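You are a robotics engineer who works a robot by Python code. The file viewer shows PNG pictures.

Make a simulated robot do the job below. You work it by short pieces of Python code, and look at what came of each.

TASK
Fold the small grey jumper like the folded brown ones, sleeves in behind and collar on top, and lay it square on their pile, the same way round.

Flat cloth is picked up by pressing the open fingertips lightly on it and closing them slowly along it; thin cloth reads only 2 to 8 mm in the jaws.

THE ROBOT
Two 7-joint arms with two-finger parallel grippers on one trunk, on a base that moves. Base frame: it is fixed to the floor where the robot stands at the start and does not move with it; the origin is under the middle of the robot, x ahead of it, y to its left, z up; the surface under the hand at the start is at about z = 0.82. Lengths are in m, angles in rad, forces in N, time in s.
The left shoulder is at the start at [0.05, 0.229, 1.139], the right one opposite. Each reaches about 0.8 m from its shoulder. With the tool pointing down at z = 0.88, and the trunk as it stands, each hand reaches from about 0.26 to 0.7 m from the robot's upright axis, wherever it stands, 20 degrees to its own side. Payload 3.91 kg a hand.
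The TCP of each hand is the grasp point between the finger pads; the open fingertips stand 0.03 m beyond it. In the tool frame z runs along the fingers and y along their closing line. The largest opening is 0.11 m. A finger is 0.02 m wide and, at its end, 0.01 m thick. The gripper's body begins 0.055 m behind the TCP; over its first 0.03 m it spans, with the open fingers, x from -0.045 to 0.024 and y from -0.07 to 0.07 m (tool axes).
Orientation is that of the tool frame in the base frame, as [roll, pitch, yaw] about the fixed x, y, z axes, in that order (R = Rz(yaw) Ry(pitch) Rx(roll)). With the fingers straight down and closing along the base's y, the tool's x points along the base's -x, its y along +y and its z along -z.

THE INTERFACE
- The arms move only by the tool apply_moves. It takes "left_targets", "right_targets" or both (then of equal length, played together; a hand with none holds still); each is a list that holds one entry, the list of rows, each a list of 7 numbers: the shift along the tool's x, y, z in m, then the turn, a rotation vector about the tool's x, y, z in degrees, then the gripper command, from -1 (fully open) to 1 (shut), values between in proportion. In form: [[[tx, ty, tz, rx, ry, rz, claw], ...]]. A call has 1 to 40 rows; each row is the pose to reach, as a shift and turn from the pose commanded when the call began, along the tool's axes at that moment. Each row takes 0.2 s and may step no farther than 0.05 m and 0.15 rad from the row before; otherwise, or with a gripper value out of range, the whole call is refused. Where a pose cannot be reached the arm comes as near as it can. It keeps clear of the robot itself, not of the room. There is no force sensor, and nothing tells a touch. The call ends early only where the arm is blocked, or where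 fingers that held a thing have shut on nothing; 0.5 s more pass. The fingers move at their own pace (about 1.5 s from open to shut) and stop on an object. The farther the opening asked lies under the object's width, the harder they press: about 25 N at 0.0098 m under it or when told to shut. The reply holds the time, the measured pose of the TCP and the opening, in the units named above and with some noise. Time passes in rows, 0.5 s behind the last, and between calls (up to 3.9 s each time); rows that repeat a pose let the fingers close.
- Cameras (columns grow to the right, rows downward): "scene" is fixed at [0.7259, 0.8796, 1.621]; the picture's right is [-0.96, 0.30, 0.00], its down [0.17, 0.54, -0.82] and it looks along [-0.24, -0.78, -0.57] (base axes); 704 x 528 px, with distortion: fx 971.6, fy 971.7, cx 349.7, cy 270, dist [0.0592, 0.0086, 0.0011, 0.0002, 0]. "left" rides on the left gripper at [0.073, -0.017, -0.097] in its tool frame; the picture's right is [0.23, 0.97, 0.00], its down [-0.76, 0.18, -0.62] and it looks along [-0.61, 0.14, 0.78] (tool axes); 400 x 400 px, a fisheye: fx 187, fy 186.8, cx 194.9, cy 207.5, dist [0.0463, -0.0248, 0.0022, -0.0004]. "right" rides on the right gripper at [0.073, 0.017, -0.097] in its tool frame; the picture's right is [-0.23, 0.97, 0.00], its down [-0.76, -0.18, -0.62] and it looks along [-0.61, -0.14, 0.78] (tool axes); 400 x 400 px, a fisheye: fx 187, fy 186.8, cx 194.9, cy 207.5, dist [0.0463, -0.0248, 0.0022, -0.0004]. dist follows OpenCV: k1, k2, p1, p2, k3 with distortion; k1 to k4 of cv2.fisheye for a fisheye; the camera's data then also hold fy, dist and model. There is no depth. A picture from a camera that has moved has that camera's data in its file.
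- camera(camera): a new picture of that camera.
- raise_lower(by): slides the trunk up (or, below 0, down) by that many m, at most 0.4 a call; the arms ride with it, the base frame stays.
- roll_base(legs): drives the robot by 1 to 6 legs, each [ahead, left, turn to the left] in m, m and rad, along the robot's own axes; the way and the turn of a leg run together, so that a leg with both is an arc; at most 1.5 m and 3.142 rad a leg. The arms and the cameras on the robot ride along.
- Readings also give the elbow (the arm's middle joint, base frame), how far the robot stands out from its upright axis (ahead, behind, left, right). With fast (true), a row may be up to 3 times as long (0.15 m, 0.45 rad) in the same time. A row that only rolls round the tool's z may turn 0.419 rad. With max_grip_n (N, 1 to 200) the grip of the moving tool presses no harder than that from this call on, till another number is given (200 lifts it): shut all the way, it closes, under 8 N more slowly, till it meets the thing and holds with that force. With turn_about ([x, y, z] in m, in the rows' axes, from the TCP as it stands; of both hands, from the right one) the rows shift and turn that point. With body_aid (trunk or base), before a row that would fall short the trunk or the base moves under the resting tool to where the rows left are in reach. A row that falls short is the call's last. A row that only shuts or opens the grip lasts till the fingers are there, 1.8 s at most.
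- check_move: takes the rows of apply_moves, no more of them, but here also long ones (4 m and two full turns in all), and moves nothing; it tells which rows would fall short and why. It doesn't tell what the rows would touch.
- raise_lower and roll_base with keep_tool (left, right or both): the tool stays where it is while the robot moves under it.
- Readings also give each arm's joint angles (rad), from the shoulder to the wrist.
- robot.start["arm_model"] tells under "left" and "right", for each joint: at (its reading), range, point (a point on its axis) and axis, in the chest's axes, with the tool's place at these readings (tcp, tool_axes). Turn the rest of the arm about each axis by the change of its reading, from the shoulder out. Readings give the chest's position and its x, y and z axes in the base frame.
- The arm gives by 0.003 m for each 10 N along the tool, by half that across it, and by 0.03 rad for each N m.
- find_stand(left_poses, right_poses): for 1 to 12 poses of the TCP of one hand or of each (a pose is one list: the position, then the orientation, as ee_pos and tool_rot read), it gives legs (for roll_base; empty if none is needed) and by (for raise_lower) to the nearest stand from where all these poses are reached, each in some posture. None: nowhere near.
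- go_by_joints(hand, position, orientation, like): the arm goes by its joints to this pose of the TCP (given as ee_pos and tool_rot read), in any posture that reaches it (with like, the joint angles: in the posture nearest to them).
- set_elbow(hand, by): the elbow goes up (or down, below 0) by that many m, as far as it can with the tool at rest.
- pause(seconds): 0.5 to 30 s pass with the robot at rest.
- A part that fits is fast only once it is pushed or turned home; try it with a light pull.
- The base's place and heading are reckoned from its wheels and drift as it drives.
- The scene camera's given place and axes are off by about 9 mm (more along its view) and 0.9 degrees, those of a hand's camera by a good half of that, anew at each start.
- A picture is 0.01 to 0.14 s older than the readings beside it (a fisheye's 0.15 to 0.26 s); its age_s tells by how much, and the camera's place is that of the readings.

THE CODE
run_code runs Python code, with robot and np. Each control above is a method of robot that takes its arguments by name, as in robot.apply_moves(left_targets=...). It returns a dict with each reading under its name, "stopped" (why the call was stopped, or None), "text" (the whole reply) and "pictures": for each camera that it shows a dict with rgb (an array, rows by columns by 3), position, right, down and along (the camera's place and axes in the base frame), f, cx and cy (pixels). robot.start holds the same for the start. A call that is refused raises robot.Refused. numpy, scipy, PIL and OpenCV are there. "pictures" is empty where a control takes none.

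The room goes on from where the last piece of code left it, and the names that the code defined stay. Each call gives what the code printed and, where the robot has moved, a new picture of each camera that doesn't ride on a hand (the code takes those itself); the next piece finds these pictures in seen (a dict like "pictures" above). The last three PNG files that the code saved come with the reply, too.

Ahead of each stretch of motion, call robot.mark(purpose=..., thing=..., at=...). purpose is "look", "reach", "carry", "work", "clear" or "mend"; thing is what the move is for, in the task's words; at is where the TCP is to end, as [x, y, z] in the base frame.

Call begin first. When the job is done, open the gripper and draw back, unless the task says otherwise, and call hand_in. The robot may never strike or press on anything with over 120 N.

Request:
begin()

```text
The code runs in /workdir/runs/start0.
t: 0.0
left_ee_pos: [0.3933, 0.2946, 1.0529]
left_tool_rot: [3.142, -0.007, 3.138]
left_width: 0.11
left_joint angles: [-0.51, 2.206, 0.595, 1.99, 2.077, -1.354, 0.698]
left_elbow: [0.159, 0.472, 1.3001]
right_ee_pos: [0.3972, -0.1293, 1.1544]
right_tool_rot: [3.14, 0.009, -3.138]
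right_width: 0.11
right_joint angles: [-0.721, 2.564, 1.168, 1.785, -0.883, 1.546, -2.091]
right_elbow: [0.2341, -0.383, 1.3371]
trunk travel left (down, up): [-0.359, 0.144]
robot x, y, heading: [-0.0012, -0.0025, 0.002]
stands out: [0.44, 0.3, 0.55, 0.45]
chest position: [-0.0, 0.0, 1.1394]
chest axes: [[1.0, 0.0, 0.0], [0.0, 1.0, 0.0], [0.0, 0.0, 1.0]]
at 0 s; pictures: scene
```

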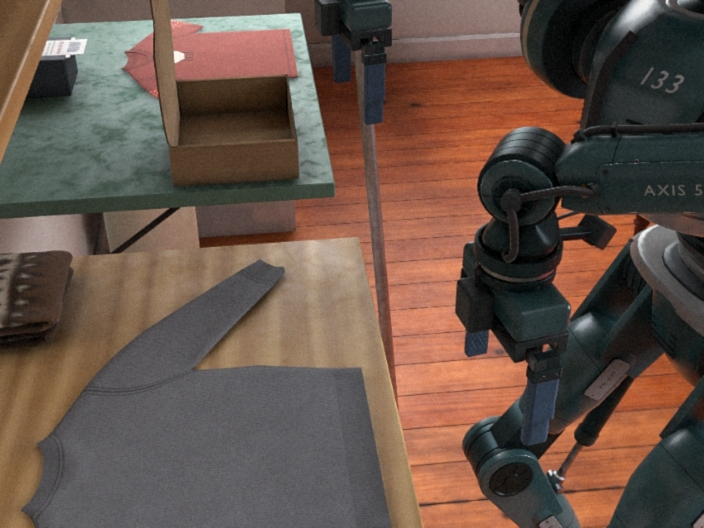

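```python
from PIL import Image
import cv2, json
print(robot.start.keys())
print(robot.start['text'] if 'text' in robot.start else '')
P={}
for c in ['scene','left','right']:
    r=robot.camera(camera=c)
    p=r['pictures'][c]; P[c]=p
    print(c,{k:v for k,v in p.items() if k!='rgb'})
    im=Image.fromarray(p['rgb'])
    im=im.resize((im.width*2,im.height*2),Image.LANCZOS); im.save(f'{c}0.png')
print(robot.start['arm_model'])
```

```text
dict_keys(['stopped', 'text', 't', 'left_ee_pos', 'left_tool_rot', 'left_width', 'left_joint angles', 'left_elbow', 'right_ee_pos', 'right_tool_rot', 'right_width', 'right_joint angles', 'right_elbow', 'trunk travel left (down, up)', 'robot x, y, heading', 'stands out', 'chest position', 'chest axes', 'pictures', 'arm_model'])
t: 0.0
left_ee_pos: [0.3933, 0.2946, 1.0529]
left_tool_rot: [3.142, -0.007, 3.138]
left_width: 0.11
left_joint angles: [-0.51, 2.206, 0.595, 1.99, 2.077, -1.354, 0.698]
left_elbow: [0.159, 0.472, 1.3001]
right_ee_pos: [0.3972, -0.1293, 1.1544]
right_tool_rot: [3.14, 0.009, -3.138]
right_width: 0.11
right_joint angles: [-0.721, 2.564, 1.168, 1.785, -0.883, 1.546, -2.091]
right_elbow: [0.2341, -0.383, 1.3371]
trunk travel left (down, up): [-0.359, 0.144]
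robot x, y, heading: [-0.0012, -0.0025, 0.002]
stands out: [0.44, 0.3, 0.55, 0.45]
chest position: [-0.0, 0.0, 1.1394]
chest axes: [[1.0, 0.0, 0.0], [0.0, 1.0, 0.0], [0.0, 0.0, 1.0]]
scene {'position': array([0.7259, 0.8796, 1.621 ]), 'right': array([-0.9552,  0.2959,  0.    ]), 'down': array([ 0.1686,  0.5444, -0.8217]), 'along': array([-0.2431, -0.7849, -0.5699]), 'f': 971.6, 'cx': 349.7, 'cy': 270.0, 'fy': 971.7, 'dist': array([0.0592, 0.0086, 0.0011, 0.0002, 0.    ]), 'model': 'radial', 'age_s': 0.095}
left {'position': array([0.3204, 0.2772, 1.1505]), 'right': array([-0.2224,  0.9749,  0.0022]), 'down': array([0.7673, 0.1737, 0.6172]), 'along': array([ 0.6015,  0.139 , -0.7867]), 'f': 187.0, 'cx': 194.9, 'cy': 207.5, 'fy': 186.8, 'dist': array([ 0.0463, -0.0248,  0.0022, -0.0004]), 'model': 'fisheye', 'age_s': 0.219}
right {'position': array([ 0.323 , -0.1133,  1.2512]), 'right': array([0.2246, 0.9744, 0.0048]), 'down': array([ 0.7571, -0.1776,  0.6286]), 'along': array([ 0.6134, -0.1376, -0.7777]), 'f': 187.0, 'cx': 194.9, 'cy': 207.5, 'fy': 186.8, 'dist': array([ 0.0463, -0.0248,  0.0022, -0.0004]), 'model': 'fisheye', 'age_s': 0.199}
{'left': {'at': [-0.51016, 2.20592, 0.59498, 1.98985, 2.07677, -1.35403, 0.699], 'range': [[-1.15192, 2.96706], [-0.40143, 2.56563], [-2.56563, 2.56563], [0.03491, 2.51327], [-2.86234, 2.86234], [-2.00713, 2.00713], [-3.00197, 3.00197]], 'point': [[0.05, 0.1646, 0.0], [0.05, 0.229, 0.0], [0.0769, 0.3039, 0.0482], [0.1587, 0.4719, 0.1603], [0.243, 0.4233, 0.1485], [0.3947, 0.2945, 0.1035], [0.3943, 0.2945, 0.0485]], 'axis': [[0.0, -1.0, 0.0], [0.8726, 0.0, -0.4884], [-0.2898, -0.8049, -0.5178], [0.1635, 0.4914, -0.8555], [-0.7435, 0.6313, 0.2206], [-0.6464, -0.763, 0.0048], [0.0074, 0.0, 1.0]], 'slides': [False, False, False, False, False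, False, False], 'tcp': [0.3933, 0.2945, -0.0865], 'tool_axes': [[-1.0, 0.004, 0.0074], [0.004, 1.0, 0.0], [-0.0074, 0.0, -1.0]]}, 'right': {'at': [-0.72117, 2.56319, 1.16815, 1.7853, -0.88261, 1.54689, -2.09143], 'range': [[-1.15192, 2.96706], [-0.40143, 2.56563], [-2.56563, 2.56563], [0.03491, 2.51327], [-2.86234, 2.86234], [-2.00713, 2.00713], [-3.00197, 3.00197]], 'point': [[0.05, -0.1646, 0.0], [0.05, -0.229, 0.0], [0.1014, -0.2798, 0.0585], [0.2339, -0.3831, 0.1973], [0.2948, -0.3071, 0.2084], [0.3957, -0.1298, 0.2049], [0.3962, -0.1296, 0.1499]], 'axis': [[0.0, -1.0, 0.0], [-0.7511, 0.0, 0.6602], [0.5528, -0.5467, 0.6289], [-0.5495, 0.3281, 0.7683], [0.4944, 0.869, -0.0175], [-0.8692, 0.4944, -0.0061], [0.0085, 0.0026, -1.0]], 'slides': [False, False, False, False, False, False, False], 'tcp': [0.3973, -0.1293, 0.0149], 'tool_axes': [[-1.0, -0.0035, -0.0085], [-0.0035, 1.0, 0.0025], [0.0085, 0.0026, -1.0]]}}
at 0 s; pictures: scene0.png, left0.png, right0.png
```

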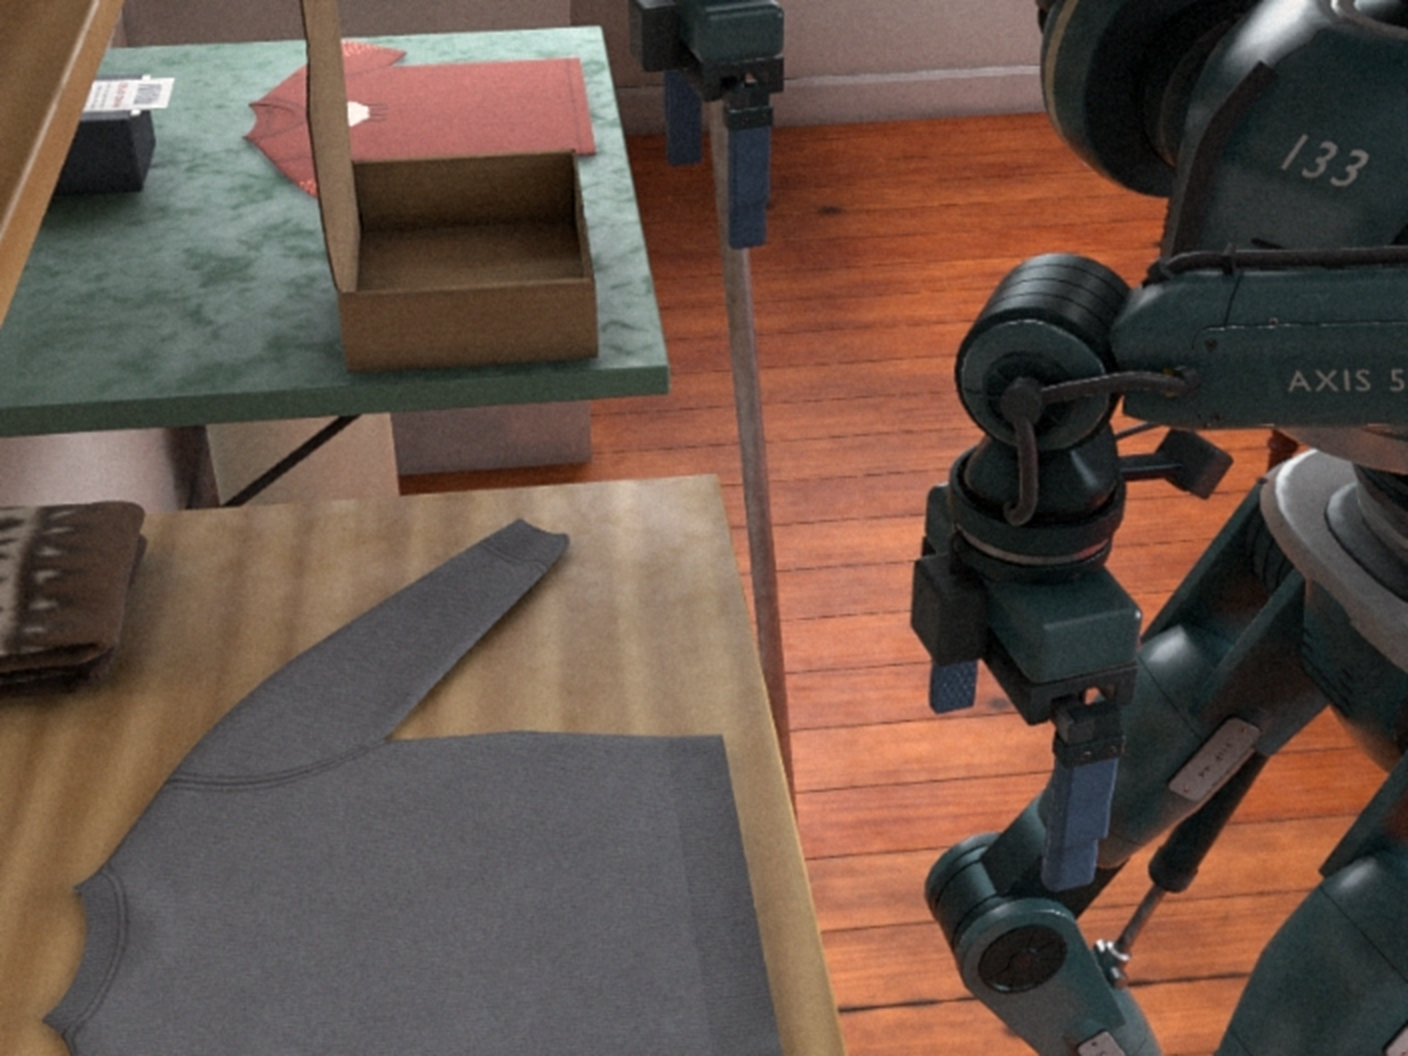

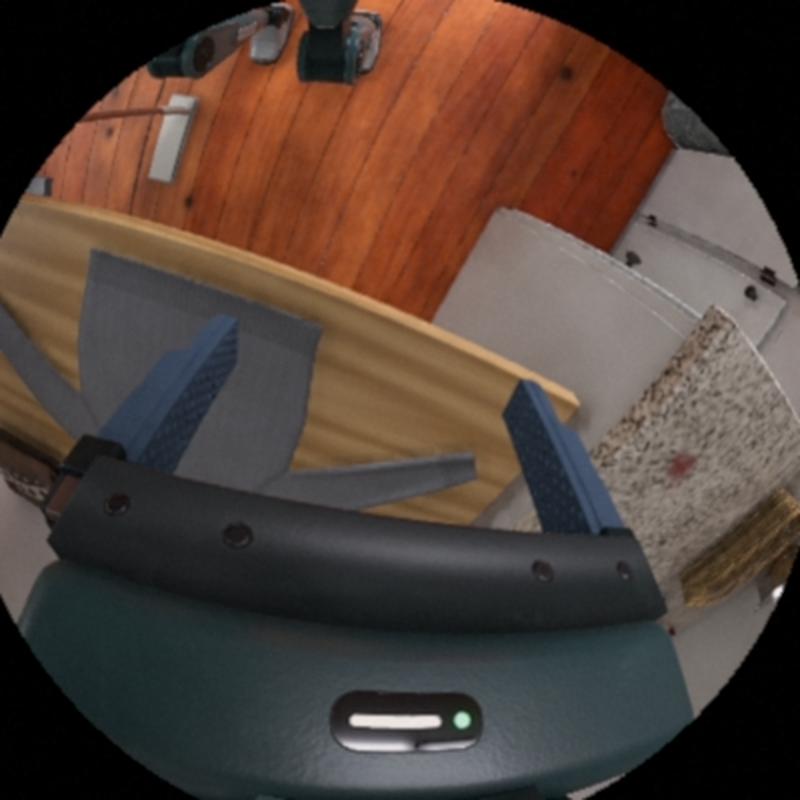

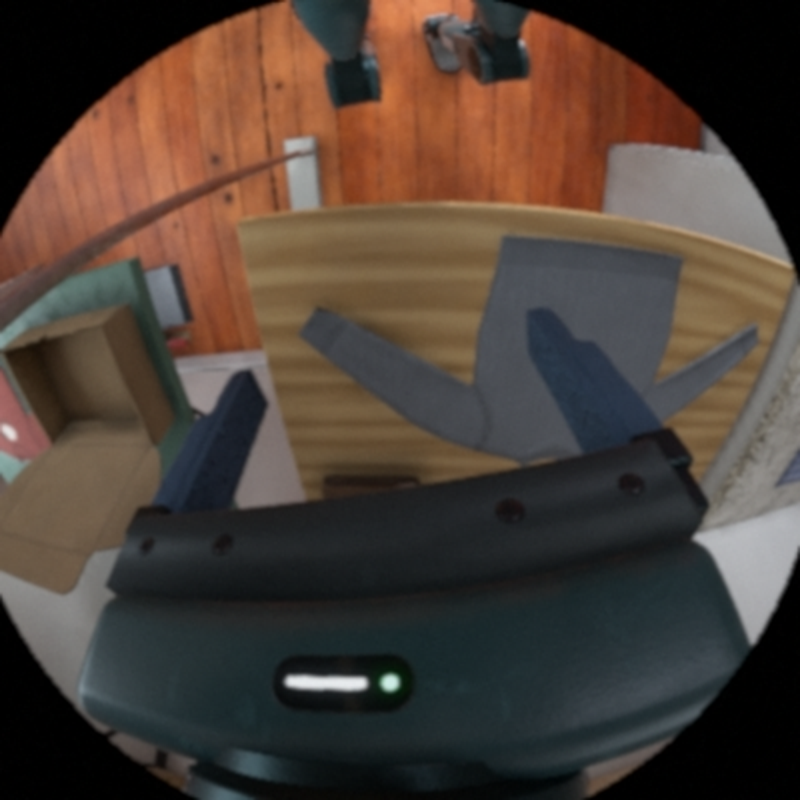

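```python
def proj(p,X):
    X=np.asarray(X,float); d=X-p['position']
    x=d@p['right']; y=d@p['down']; z=d@p['along']
    k=p['dist']
    if p['model']=='fisheye':
        r=np.hypot(x,y); th=np.arctan2(r,z)
        thd=th*(1+k[0]*th**2+k[1]*th**4+k[2]*th**6+k[3]*th**8)
        s=thd/np.maximum(r,1e-9)
        u=p['f']*x*s+p['cx']; v=p['fy']*y*s+p['cy']
        bad=th>1.35
    else:
        a=x/z;b=y/z;r2=a*a+b*b
        c=1+k[0]*r2+k[1]*r2**2+k[4]*r2**3
        u=p['f']*(a*c+2*k[2]*a*b+k[3]*(r2+2*a*a))+p['cx']
        v=p['fy']*(b*c+k[2]*(r2+2*b*b)+2*k[3]*a*b)+p['cy']
        bad=z<0.02
    u=np.where(bad,-1e3,u); v=np.where(bad,-1e3,v)
    return np.stack([u,v],-1)
def ray(p,u,v):
    K=np.array([[p['f'],0,p['cx']],[0,p['fy'],p['cy']],[0,0,1.]])
    if p['model']=='fisheye':
        a=(u-p['cx'])/p['f']; b=(v-p['cy'])/p['fy']; thd=np.hypot(a,b); k=p['dist']; th=thd
        for i in range(30):
            th=thd/(1+k[0]*th**2+k[1]*th**4+k[2]*th**6+k[3]*th**8)
        d=np.array([a/thd*np.sin(th),b/thd*np.sin(th),np.cos(th)])
    else:
        q=cv2.undistortPoints(np.array([[[u,v]]],float),K,np.array(p['dist']))[0,0]; d=np.array([q[0],q[1],1.])
    w=d[0]*p['right']+d[1]*p['down']+d[2]*p['along']
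    return w/np.linalg.norm(w)
def hit(p,u,v,z=0.82):
    w=ray(p,u,v); return p['position']+w*(z-p['position'][2])/w[2]
def tri(obs):
    A=np.zeros((3,3));b=np.zeros(3)
    for p,u,v in obs:
        w=ray(p,u,v);M=np.eye(3)-np.outer(w,w);A+=M;b+=M@p['position']
    X=np.linalg.solve(A,b)
    return X,[np.linalg.norm(np.cross(X-p['position'],ray(p,u,v))) for p,u,v in obs]
def ortho(p,z=0.82,xr=(0.35,1.25),yr=(-0.6,0.7),s=1000,grid=0.1,gain=1.0):
    # picture: up=+x, left=+y
    H=int(round((xr[1]-xr[0])*s));W=int(round((yr[1]-yr[0])*s))
    xs=xr[1]-(np.arange(H)+.5)/s; ys=yr[1]-(np.arange(W)+.5)/s
    X=np.stack([*np.meshgrid(xs,ys,indexing='ij'),np.full((H,W),z)],-1)
    uv=proj(p,X).astype(np.float32)
    im=cv2.remap(p['rgb'],uv[...,0],uv[...,1],cv2.INTER_CUBIC)
    im=np.clip(im*float(gain),0,255).astype(np.uint8)
    if grid:
        ov=im.copy()
        for x in np.arange(np.ceil(xr[0]/grid-1e-6)*grid,xr[1],grid):
            r=int(round((xr[1]-x)*s)); cv2.line(ov,(0,r),(W,r),(0,255,255),1); cv2.putText(im,f'{x:.2f}',(2,r-2),0,0.45,(255,255,0),1);cv2.putText(ov,f'{x:.2f}',(2,r-2),0,0.45,(255,255,0),1)
        for y in np.arange(np.ceil(yr[0]/grid-1e-6)*grid,yr[1],grid):
            c=int(round((yr[1]-y)*s)); cv2.line(ov,(c,0),(c,H),(0,255,255),1); cv2.putText(im,f'{y:.2f}',(c+2,12),0,0.45,(255,255,0),1);cv2.putText(ov,f'{y:.2f}',(c+2,12),0,0.45,(255,255,0),1)
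        im=cv2.addWeighted(im,0.7,ov,0.3,0)
    return im
def save(im,n): Image.fromarray(im).save(n)
for c in P: save(ortho(P[c],gain=1.3),f'o_{c}.png')
```

```text
at 0 s; pictures: o_scene.png, o_left.png, o_right.png
```

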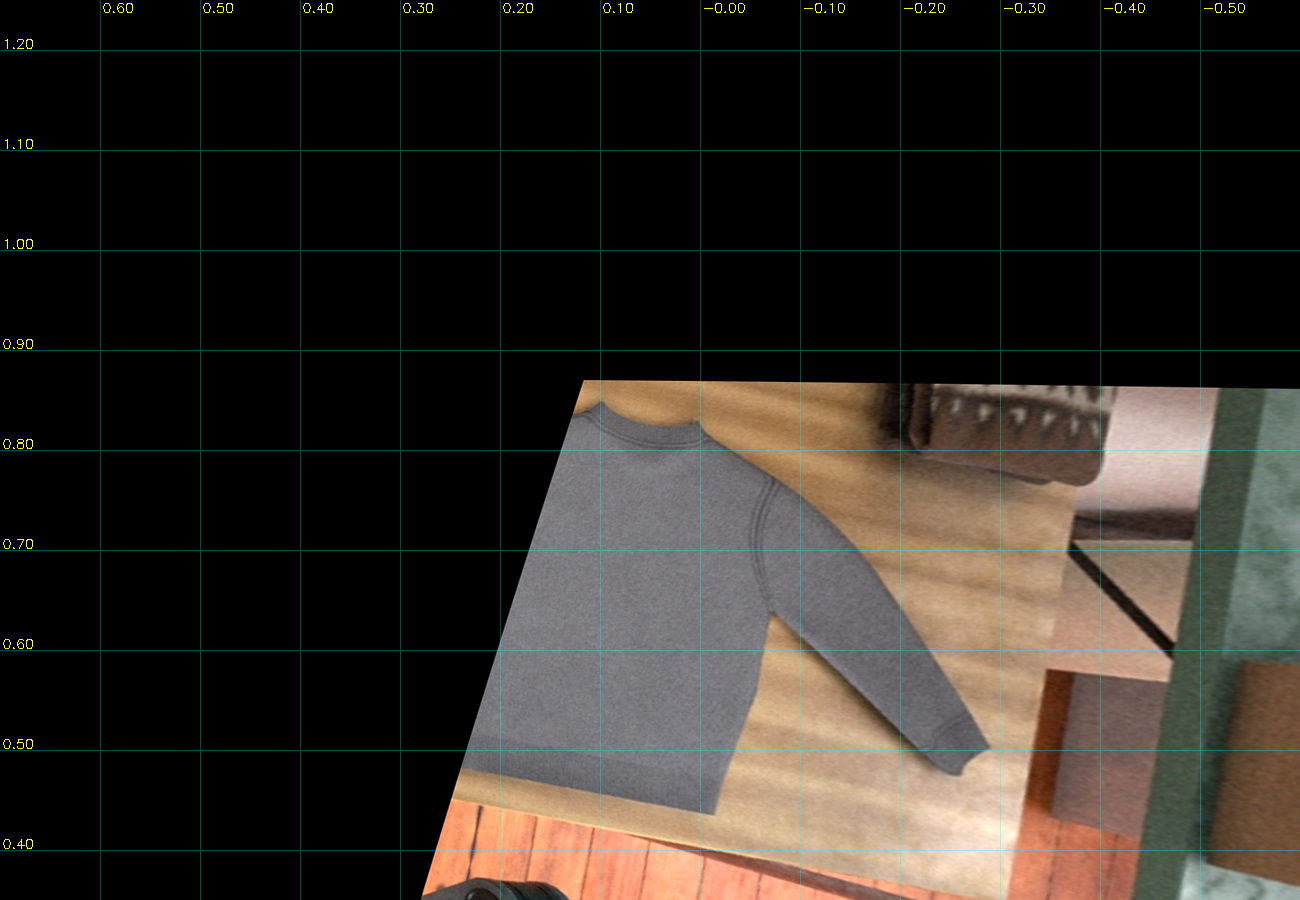

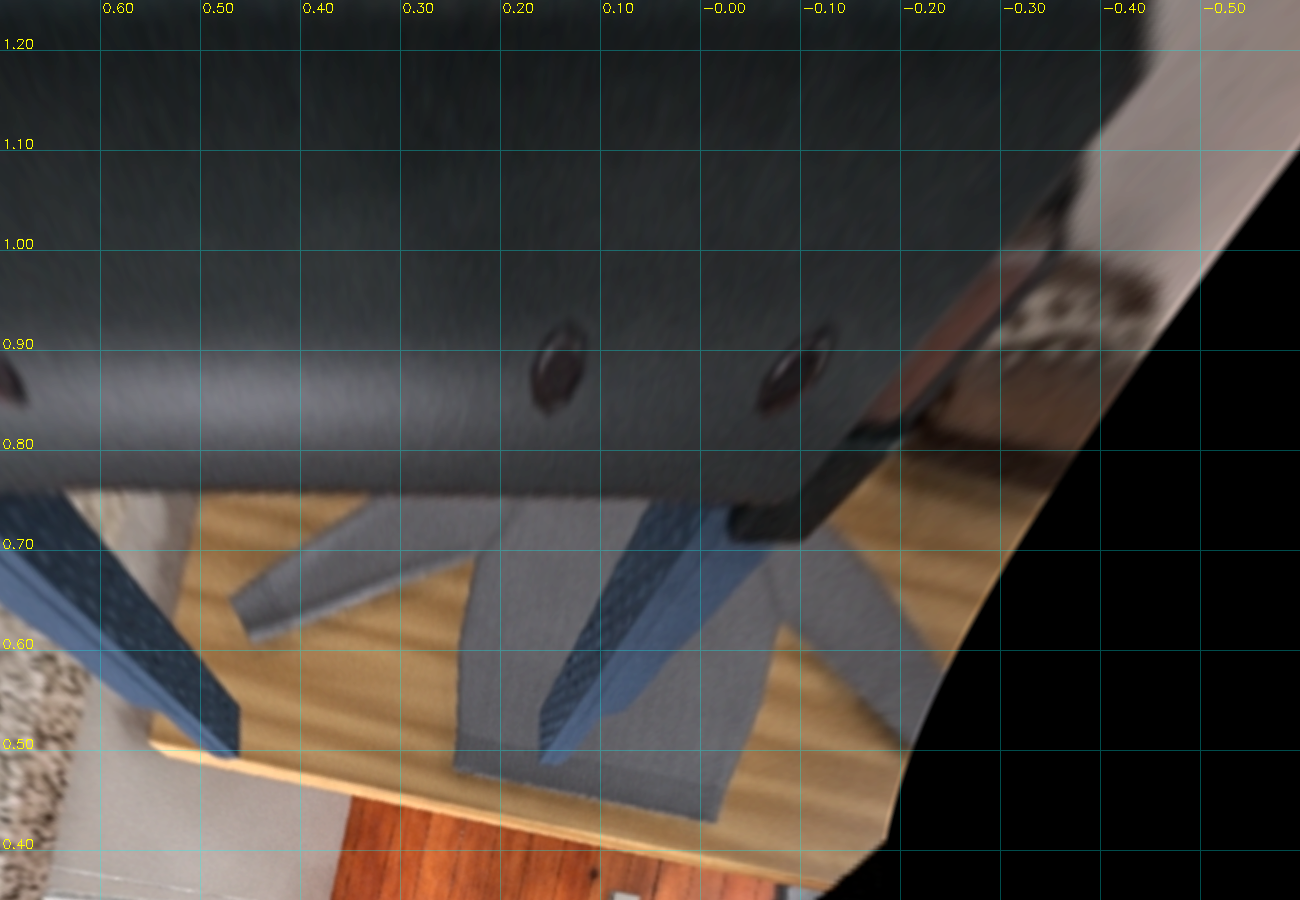

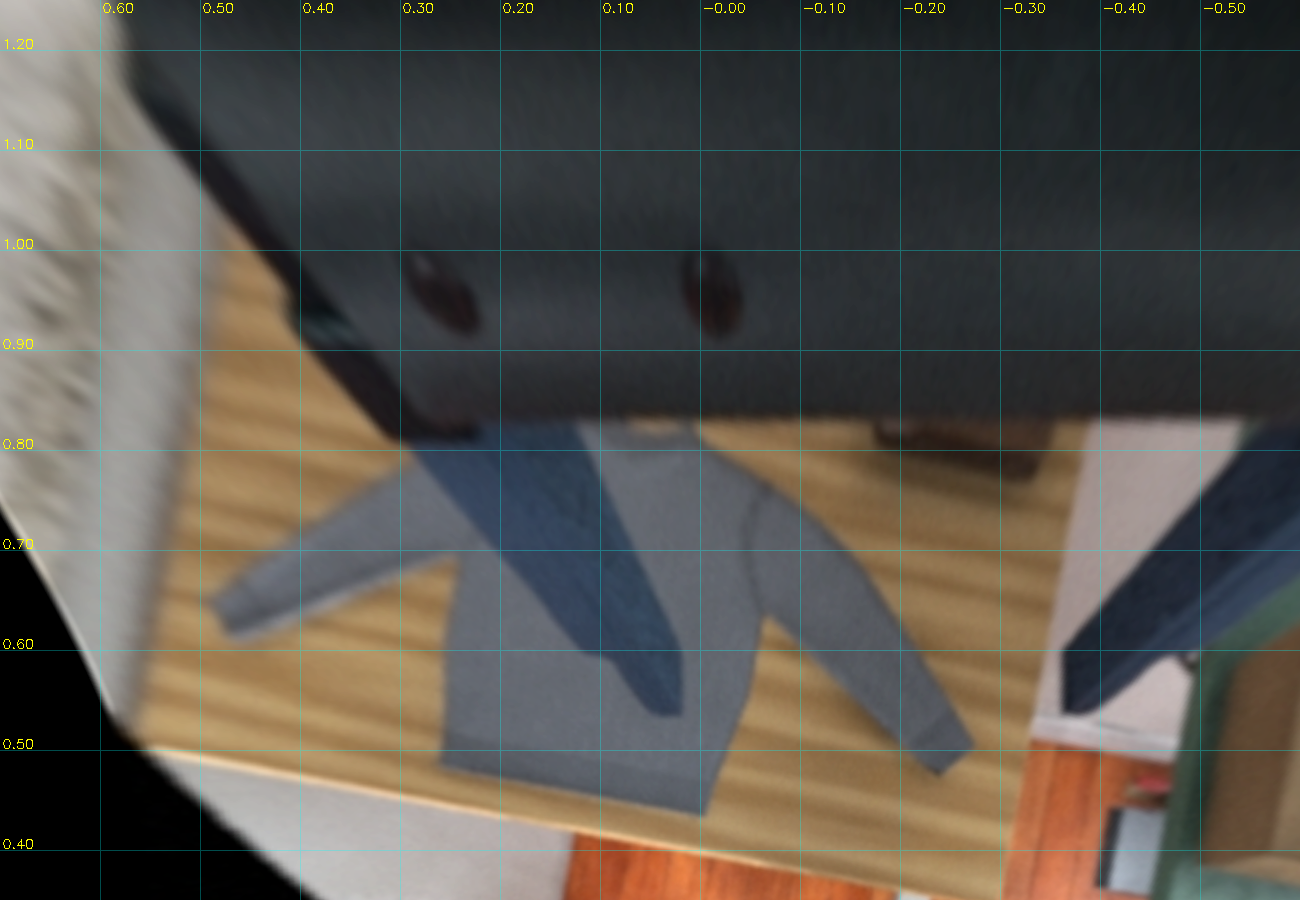

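```python
def crop(p,box,k=4,gain=1.0,name=None):
    im=Image.fromarray(np.clip(p['rgb']*float(gain),0,255).astype(np.uint8)).crop(box); im=im.resize((im.width*k,im.height*k),Image.BICUBIC)
    if name: im.save(name)
    return im
crop(P['scene'],(0,230,140,370),7,1.8,'c1.png')
crop(P['scene'],(0,380,200,528),6,1.6,'c2.png')
print('mop head R',hit(P['right'],150,87,0.02),hit(P['right'],150,70,0.02),hit(P['right'],152,104,0.02),'L',hit(P['left'],87,68,0.02))
print('feet',hit(P['right'],177,52,0.3),hit(P['right'],250,40,0.3))
# hem corner
print(tri([(P['scene'],361.5,368),(P['left'],45.5,125),(P['right'],251.5,118.5)]))
print(tri([(P['left'],161,163),(P['right'],341,130)]))
print('table corner',tri([(P['scene'],358.5,237.5),(P['right'],120,110.5)]))
print('armpit',tri([(P['scene'],194,370),(P['right'],237,192)]))
print('cuff',tri([(P['scene'],284,268),(P['right'],158.5,153.5)]),tri([(P['scene'],260,260),(P['right'],150,166)]))
# mop stick: intersect planes
def plane(p,a,b):
    n=np.cross(ray(p,*a),ray(p,*b)); n/=np.linalg.norm(n); return n,n@p['position']
n1,d1=plane(P['scene'],(390,380),(362,80)); n2,d2=plane(P['right'],(145,78),(10,147))
for z in [0,0.3,0.6,0.9,1.1,1.2,1.3]:
    print(z,np.linalg.solve(np.array([n1,n2,[0,0,1]]),[d1,d2,z]))
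```

```text
mop head R [ 0.30308779 -0.38561896  0.02      ] [ 0.19795735 -0.354879    0.02      ] [ 0.41293834 -0.40586954  0.02      ] L [ 0.30382579 -0.37732055  0.02      ]
feet [ 0.17728917 -0.15771256  0.3       ] [0.17442908 0.18292454 0.3       ]
(array([ 0.43239704, -0.00737523,  0.82560554]), [np.float64(0.003607375126028708), np.float64(0.00562222914981234), np.float64(0.002981626903468842)])
(array([0.4793219 , 0.24861547, 0.83226268]), [np.float64(0.004056249612199782), np.float64(0.0040562496121997514)])
table corner (array([ 0.34667591, -0.29142057,  0.82609086]), [np.float64(0.00263104090512785), np.float64(0.0026310409051278688)])
armpit (array([ 0.63506399, -0.06275498,  0.82446291]), [np.float64(0.002729141644286645), np.float64(0.0027291416442866757)])
cuff (array([ 0.47473534, -0.23760796,  0.83073444]), [np.float64(0.0036481023947080257), np.float64(0.0036481023947079996)]) (array([ 0.50244853, -0.27069787,  0.82833637]), [np.float64(0.0036888965454077946), np.float64(0.0036888965454075634)])
0 [ 0.23890892 -0.29506509  0.        ]
0.3 [ 0.25670915 -0.33651667  0.3       ]
0.6 [ 0.27450938 -0.37796825  0.6       ]
0.9 [ 0.29230962 -0.41941983  0.9       ]
1.1 [ 0.30417644 -0.44705421  1.1       ]
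1.2 [ 0.31010985 -0.46087141  1.2       ]
1.3 [ 0.31604326 -0.4746886   1.3       ]
at 0 s; pictures: c1.png, c2.png
```

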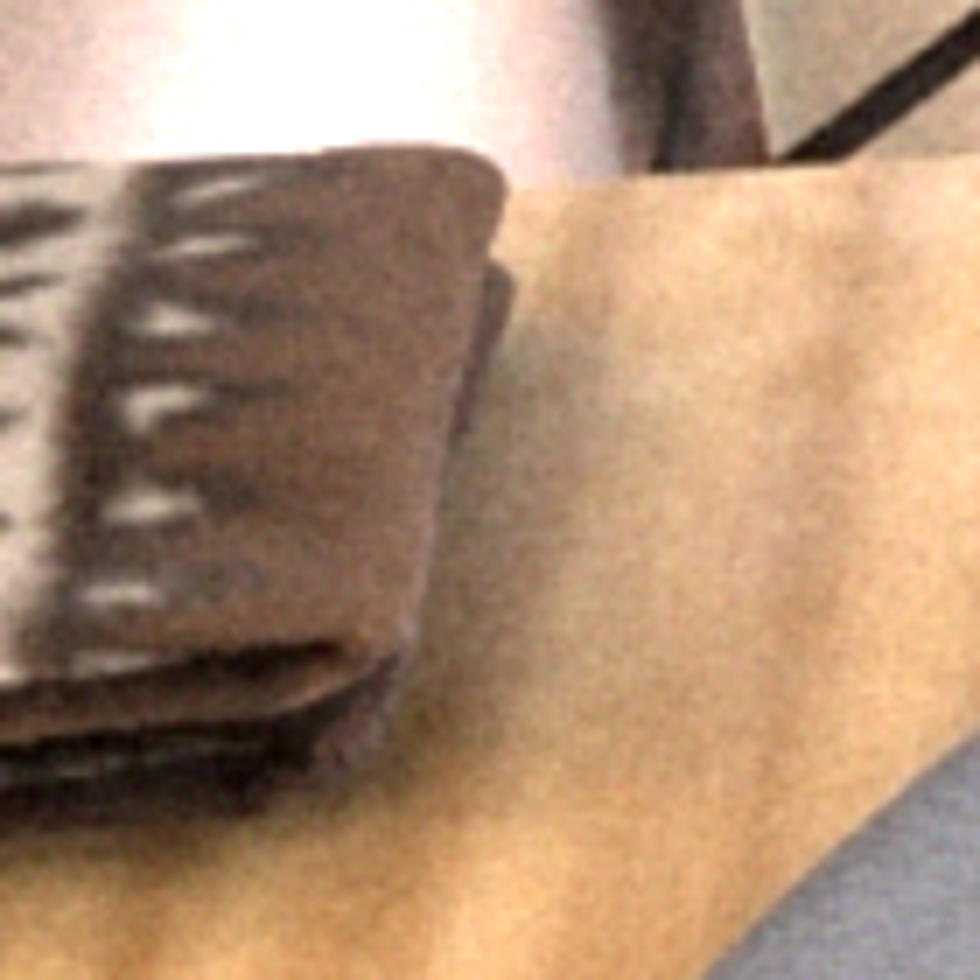

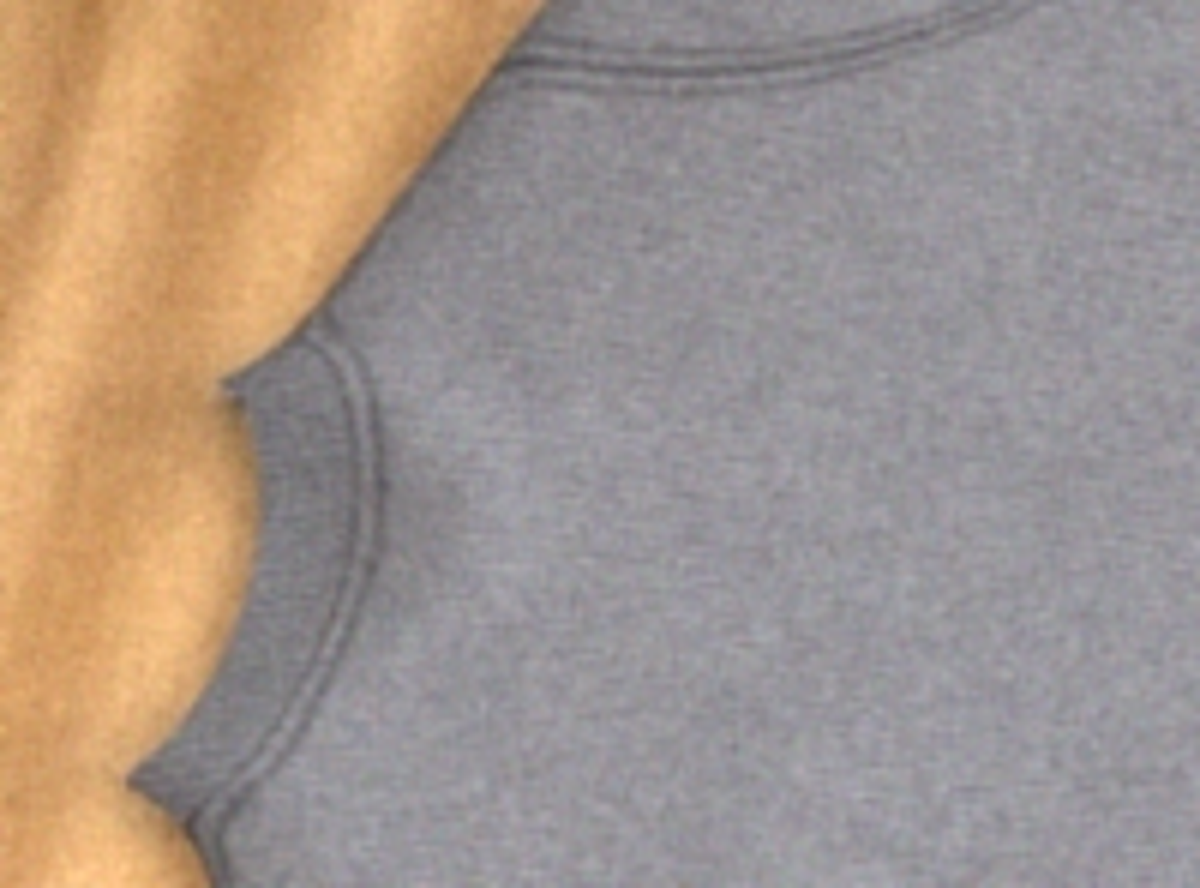

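```python
crop(P['right'],(0,40,180,200),6,1.3,'c1.png')
crop(P['scene'],(300,0,440,420),3,1.4,'c2.png')
crop(P['left'],(0,20,140,120),7,1.3,'c3.png')
```

```text
at 0 s; pictures: c1.png, c2.png, c3.png
```

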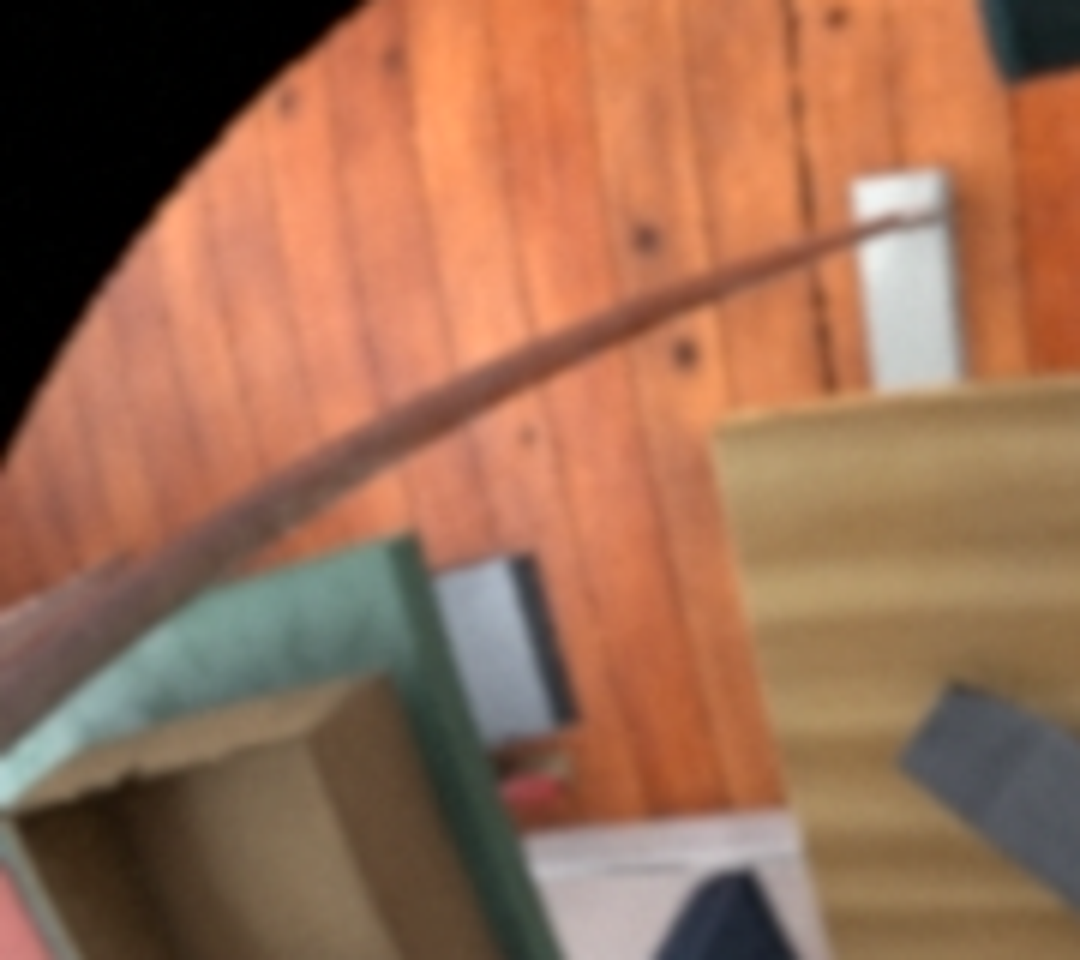

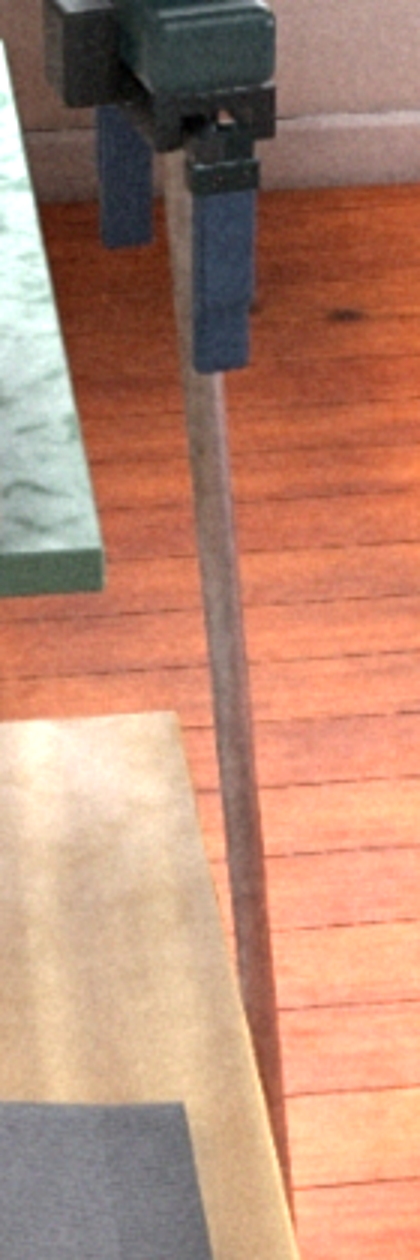

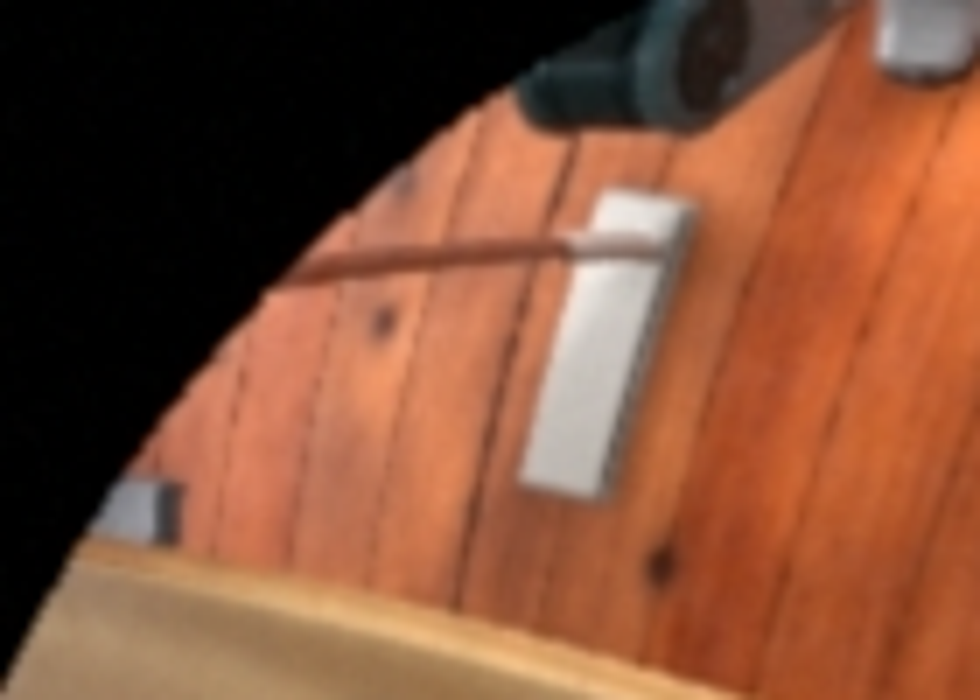

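```python
TH=-np.radians(10.3)
Uv=np.array([np.cos(TH),np.sin(TH),0]);Vv=np.array([-np.sin(TH),np.cos(TH),0])
RT=np.array([Uv,Vv,[0,0,1]]).T   # table->base
def toT(X): return np.asarray(X)@RT
def toB(X): return np.asarray(X)@RT.T
np.set_printoptions(precision=3,suppress=True)
print('grey box corner',[ (toT(a),b) for a,b in [tri([(P['left'],250,104),(P['right'],305,72)])]])
print('table left corner',toT(hit(P['left'],289.5,202,0.822)))
for z in (0.85,0.9,0.95,1.0): print('counter corner',z,toT(hit(P['left'],357,152,z)),toT(hit(P['left'],300,225,z)))
# shelf edge in scene picture
for (u,v) in [(0,160),(60,0),(0,128),(50,0)]:
    w=toT(ray(P['scene'],u,v)); c=toT(P['scene']['position'])
    print((u,v),[ (c+w*(uu-c[0])/w[0]) for uu in (0.7,0.8,0.9)])
print('mop',[toT(np.linalg.solve(np.array([n1,n2,[0,0,1]]),[d1,d2,z])) for z in (0,.6,.9,1.2)])
for z in (1.0,1.1,1.2,1.3): print(z,proj(P['scene'],np.linalg.solve(np.array([n1,n2,[0,0,1]]),[d1,d2,z])))
print('mop head',[toT(hit(P['left'],a,b,0.02)) for a,b in [(86,47),(99,49),(86,91),(74,89)]])
print('knees',toT(tri([(P['left'],163,36),(P['right'],250,36)])[0]),tri([(P['left'],163,36),(P['right'],250,36)]), tri([(P['scene'],490,450),(P['right'],177,46)]))
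def Tcam(p):
    q=dict(p)
    for k in ('position','right','down','along'): q[k]=toT(p[k])
    return q
save(ortho(Tcam(P['scene']),0.824,(0.35,1.0),(-0.3,0.4),1500,0.05,1.4),'o_scene.png')
save(ortho(Tcam(P['right']),0.824,(0.35,1.0),(-0.3,0.7),1200,0.05,1.4),'o_right.png')
save(ortho(Tcam(P['left']),0.824,(0.35,1.0),(-0.3,0.7),1200,0.05,1.4),'o_left.png')
```

```text
grey box corner [(array([0.242, 0.673, 0.022]), [np.float64(0.004988923204442605), np.float64(0.004988923204442712)])]
table left corner [0.4   0.631 0.822]
counter corner 0.85 [0.21  0.681 0.85 ] [0.431 0.684 0.85 ]
counter corner 0.9 [0.219 0.622 0.9  ] [0.404 0.625 0.9  ]
counter corner 0.95 [0.228 0.564 0.95 ] [0.376 0.566 0.95 ]
counter corner 1.0 [0.238 0.506 1.   ] [0.349 0.507 1.   ]
(0, 160) [array([0.7  , 0.463, 1.345]), array([0.8  , 0.091, 1.153]), array([ 0.9  , -0.281,  0.96 ])]
(60, 0) [array([0.7  , 0.175, 1.341]), array([ 0.8  , -0.399,  1.146]), array([ 0.9  , -0.972,  0.95 ])]
(0, 128) [array([0.7  , 0.447, 1.358]), array([0.8  , 0.064, 1.175]), array([ 0.9  , -0.319,  0.991])]
(50, 0) [array([0.7  , 0.218, 1.356]), array([ 0.8  , -0.325,  1.171]), array([ 0.9  , -0.868,  0.986])]
mop [array([ 0.288, -0.248,  0.   ]), array([ 0.338, -0.323,  0.6  ]), array([ 0.363, -0.36 ,  0.9  ]), array([ 0.388, -0.398,  1.2  ])]
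1.0 [362.804  89.191]
1.1 [356.663  22.931]
1.2 [350.083 -48.283]
1.3 [ 343.001 -125.189]
mop head [array([ 0.236, -0.369,  0.02 ]), array([ 0.237, -0.274,  0.02 ]), array([ 0.51 , -0.284,  0.02 ]), array([ 0.514, -0.377,  0.02 ])]
knees [0.152 0.168 0.454] (array([0.179, 0.139, 0.454]), [np.float64(0.0018234527350607153), np.float64(0.0018234527350606611)]) (array([ 0.175, -0.142,  0.474]), [np.float64(0.004949394430451998), np.float64(0.004949394430451981)])
at 0 s; pictures: o_scene.png, o_right.png, o_left.png
```

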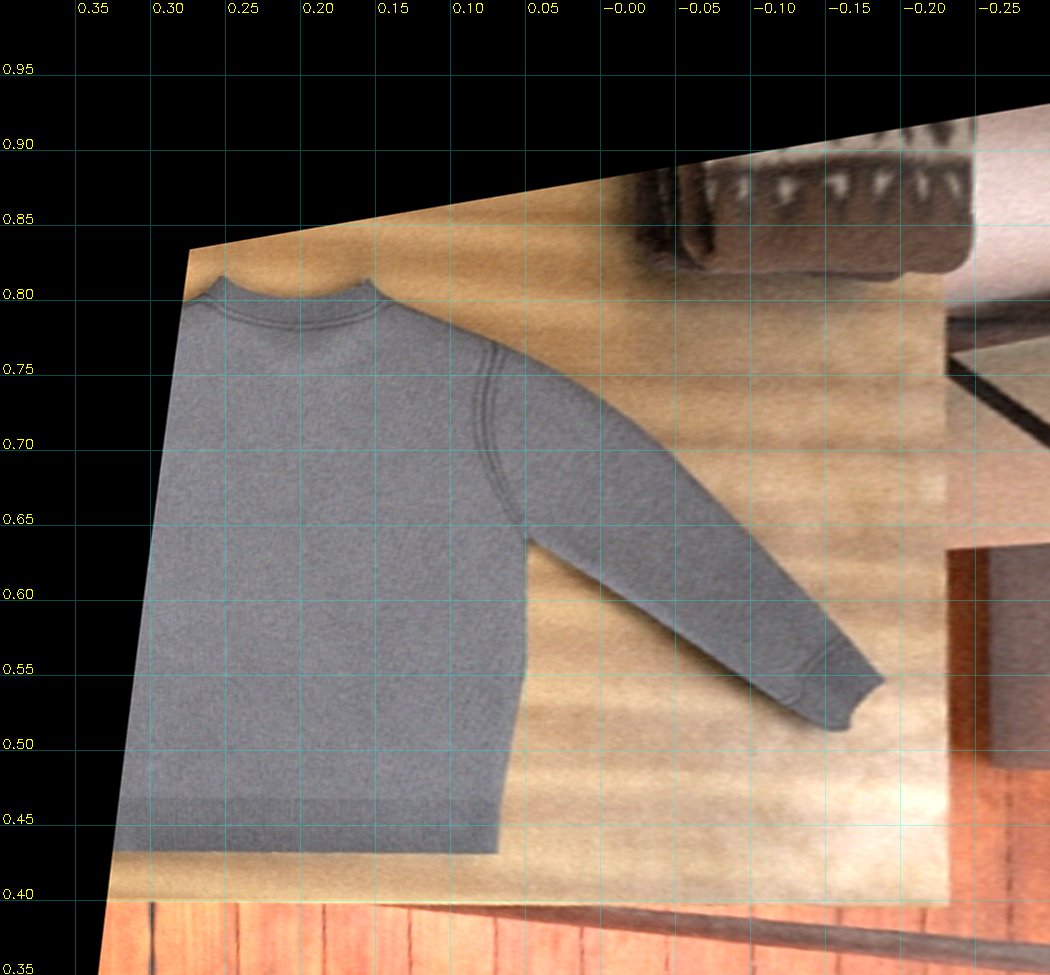

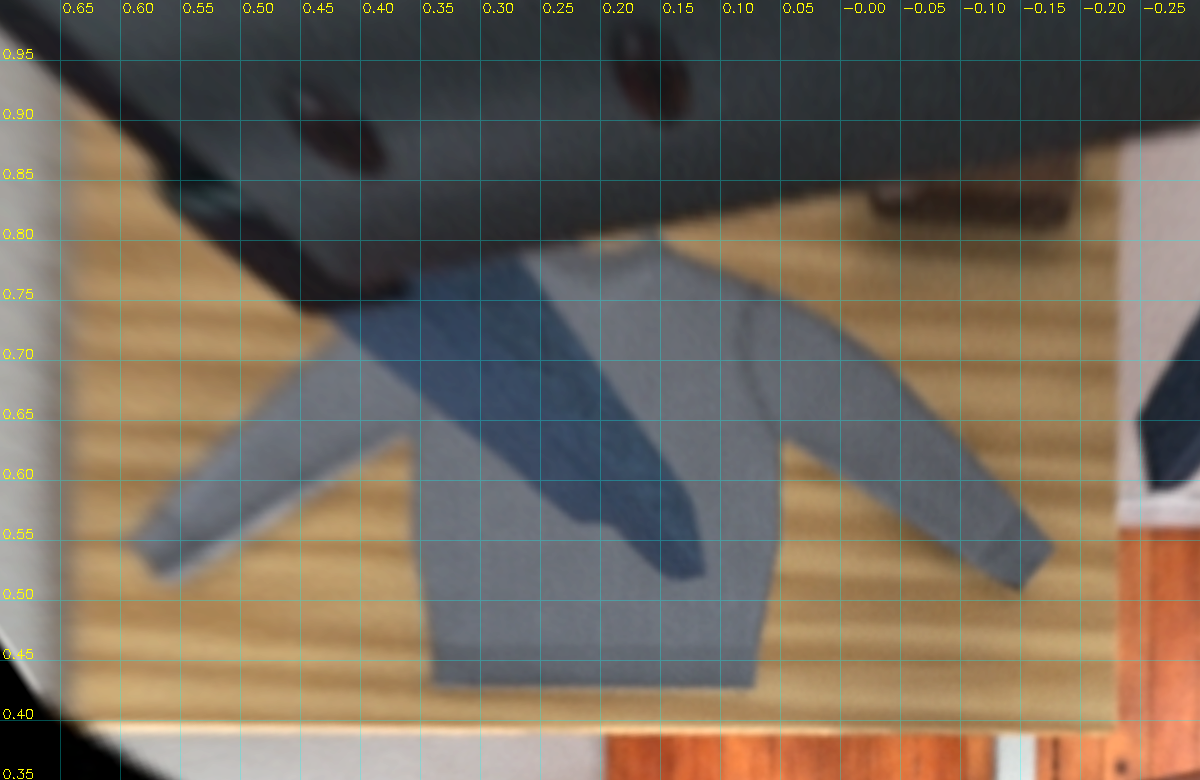

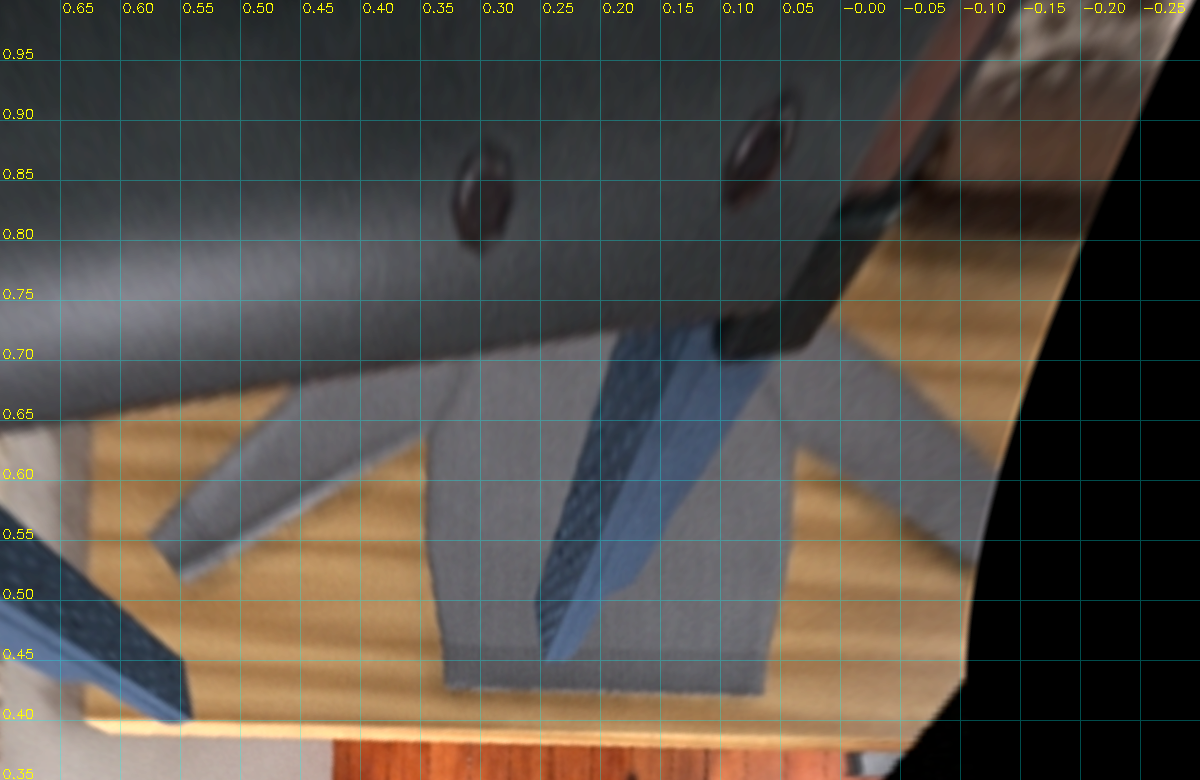

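```python
crop(P['right'],(0,280,400,400),3,2.0,'c1.png')
crop(P['left'],(0,280,400,400),3,2.0,'c2.png')
crop(P['scene'],(0,0,140,200),5,1.3,'c3.png')
for (u,v) in [(70,378),(80,385),(322,385),(310,392)]:
    print(toT(P['right']['position']),toT(ray(P['right'],u,v)))
```

```text
[ 0.338 -0.054  1.251] [ 0.817 -0.567  0.102]
[ 0.338 -0.054  1.251] [ 0.842 -0.526  0.121]
[ 0.338 -0.054  1.251] [0.86  0.489 0.145]
[ 0.338 -0.054  1.251] [0.884 0.439 0.161]
at 0 s; pictures: c1.png, c2.png, c3.png
```

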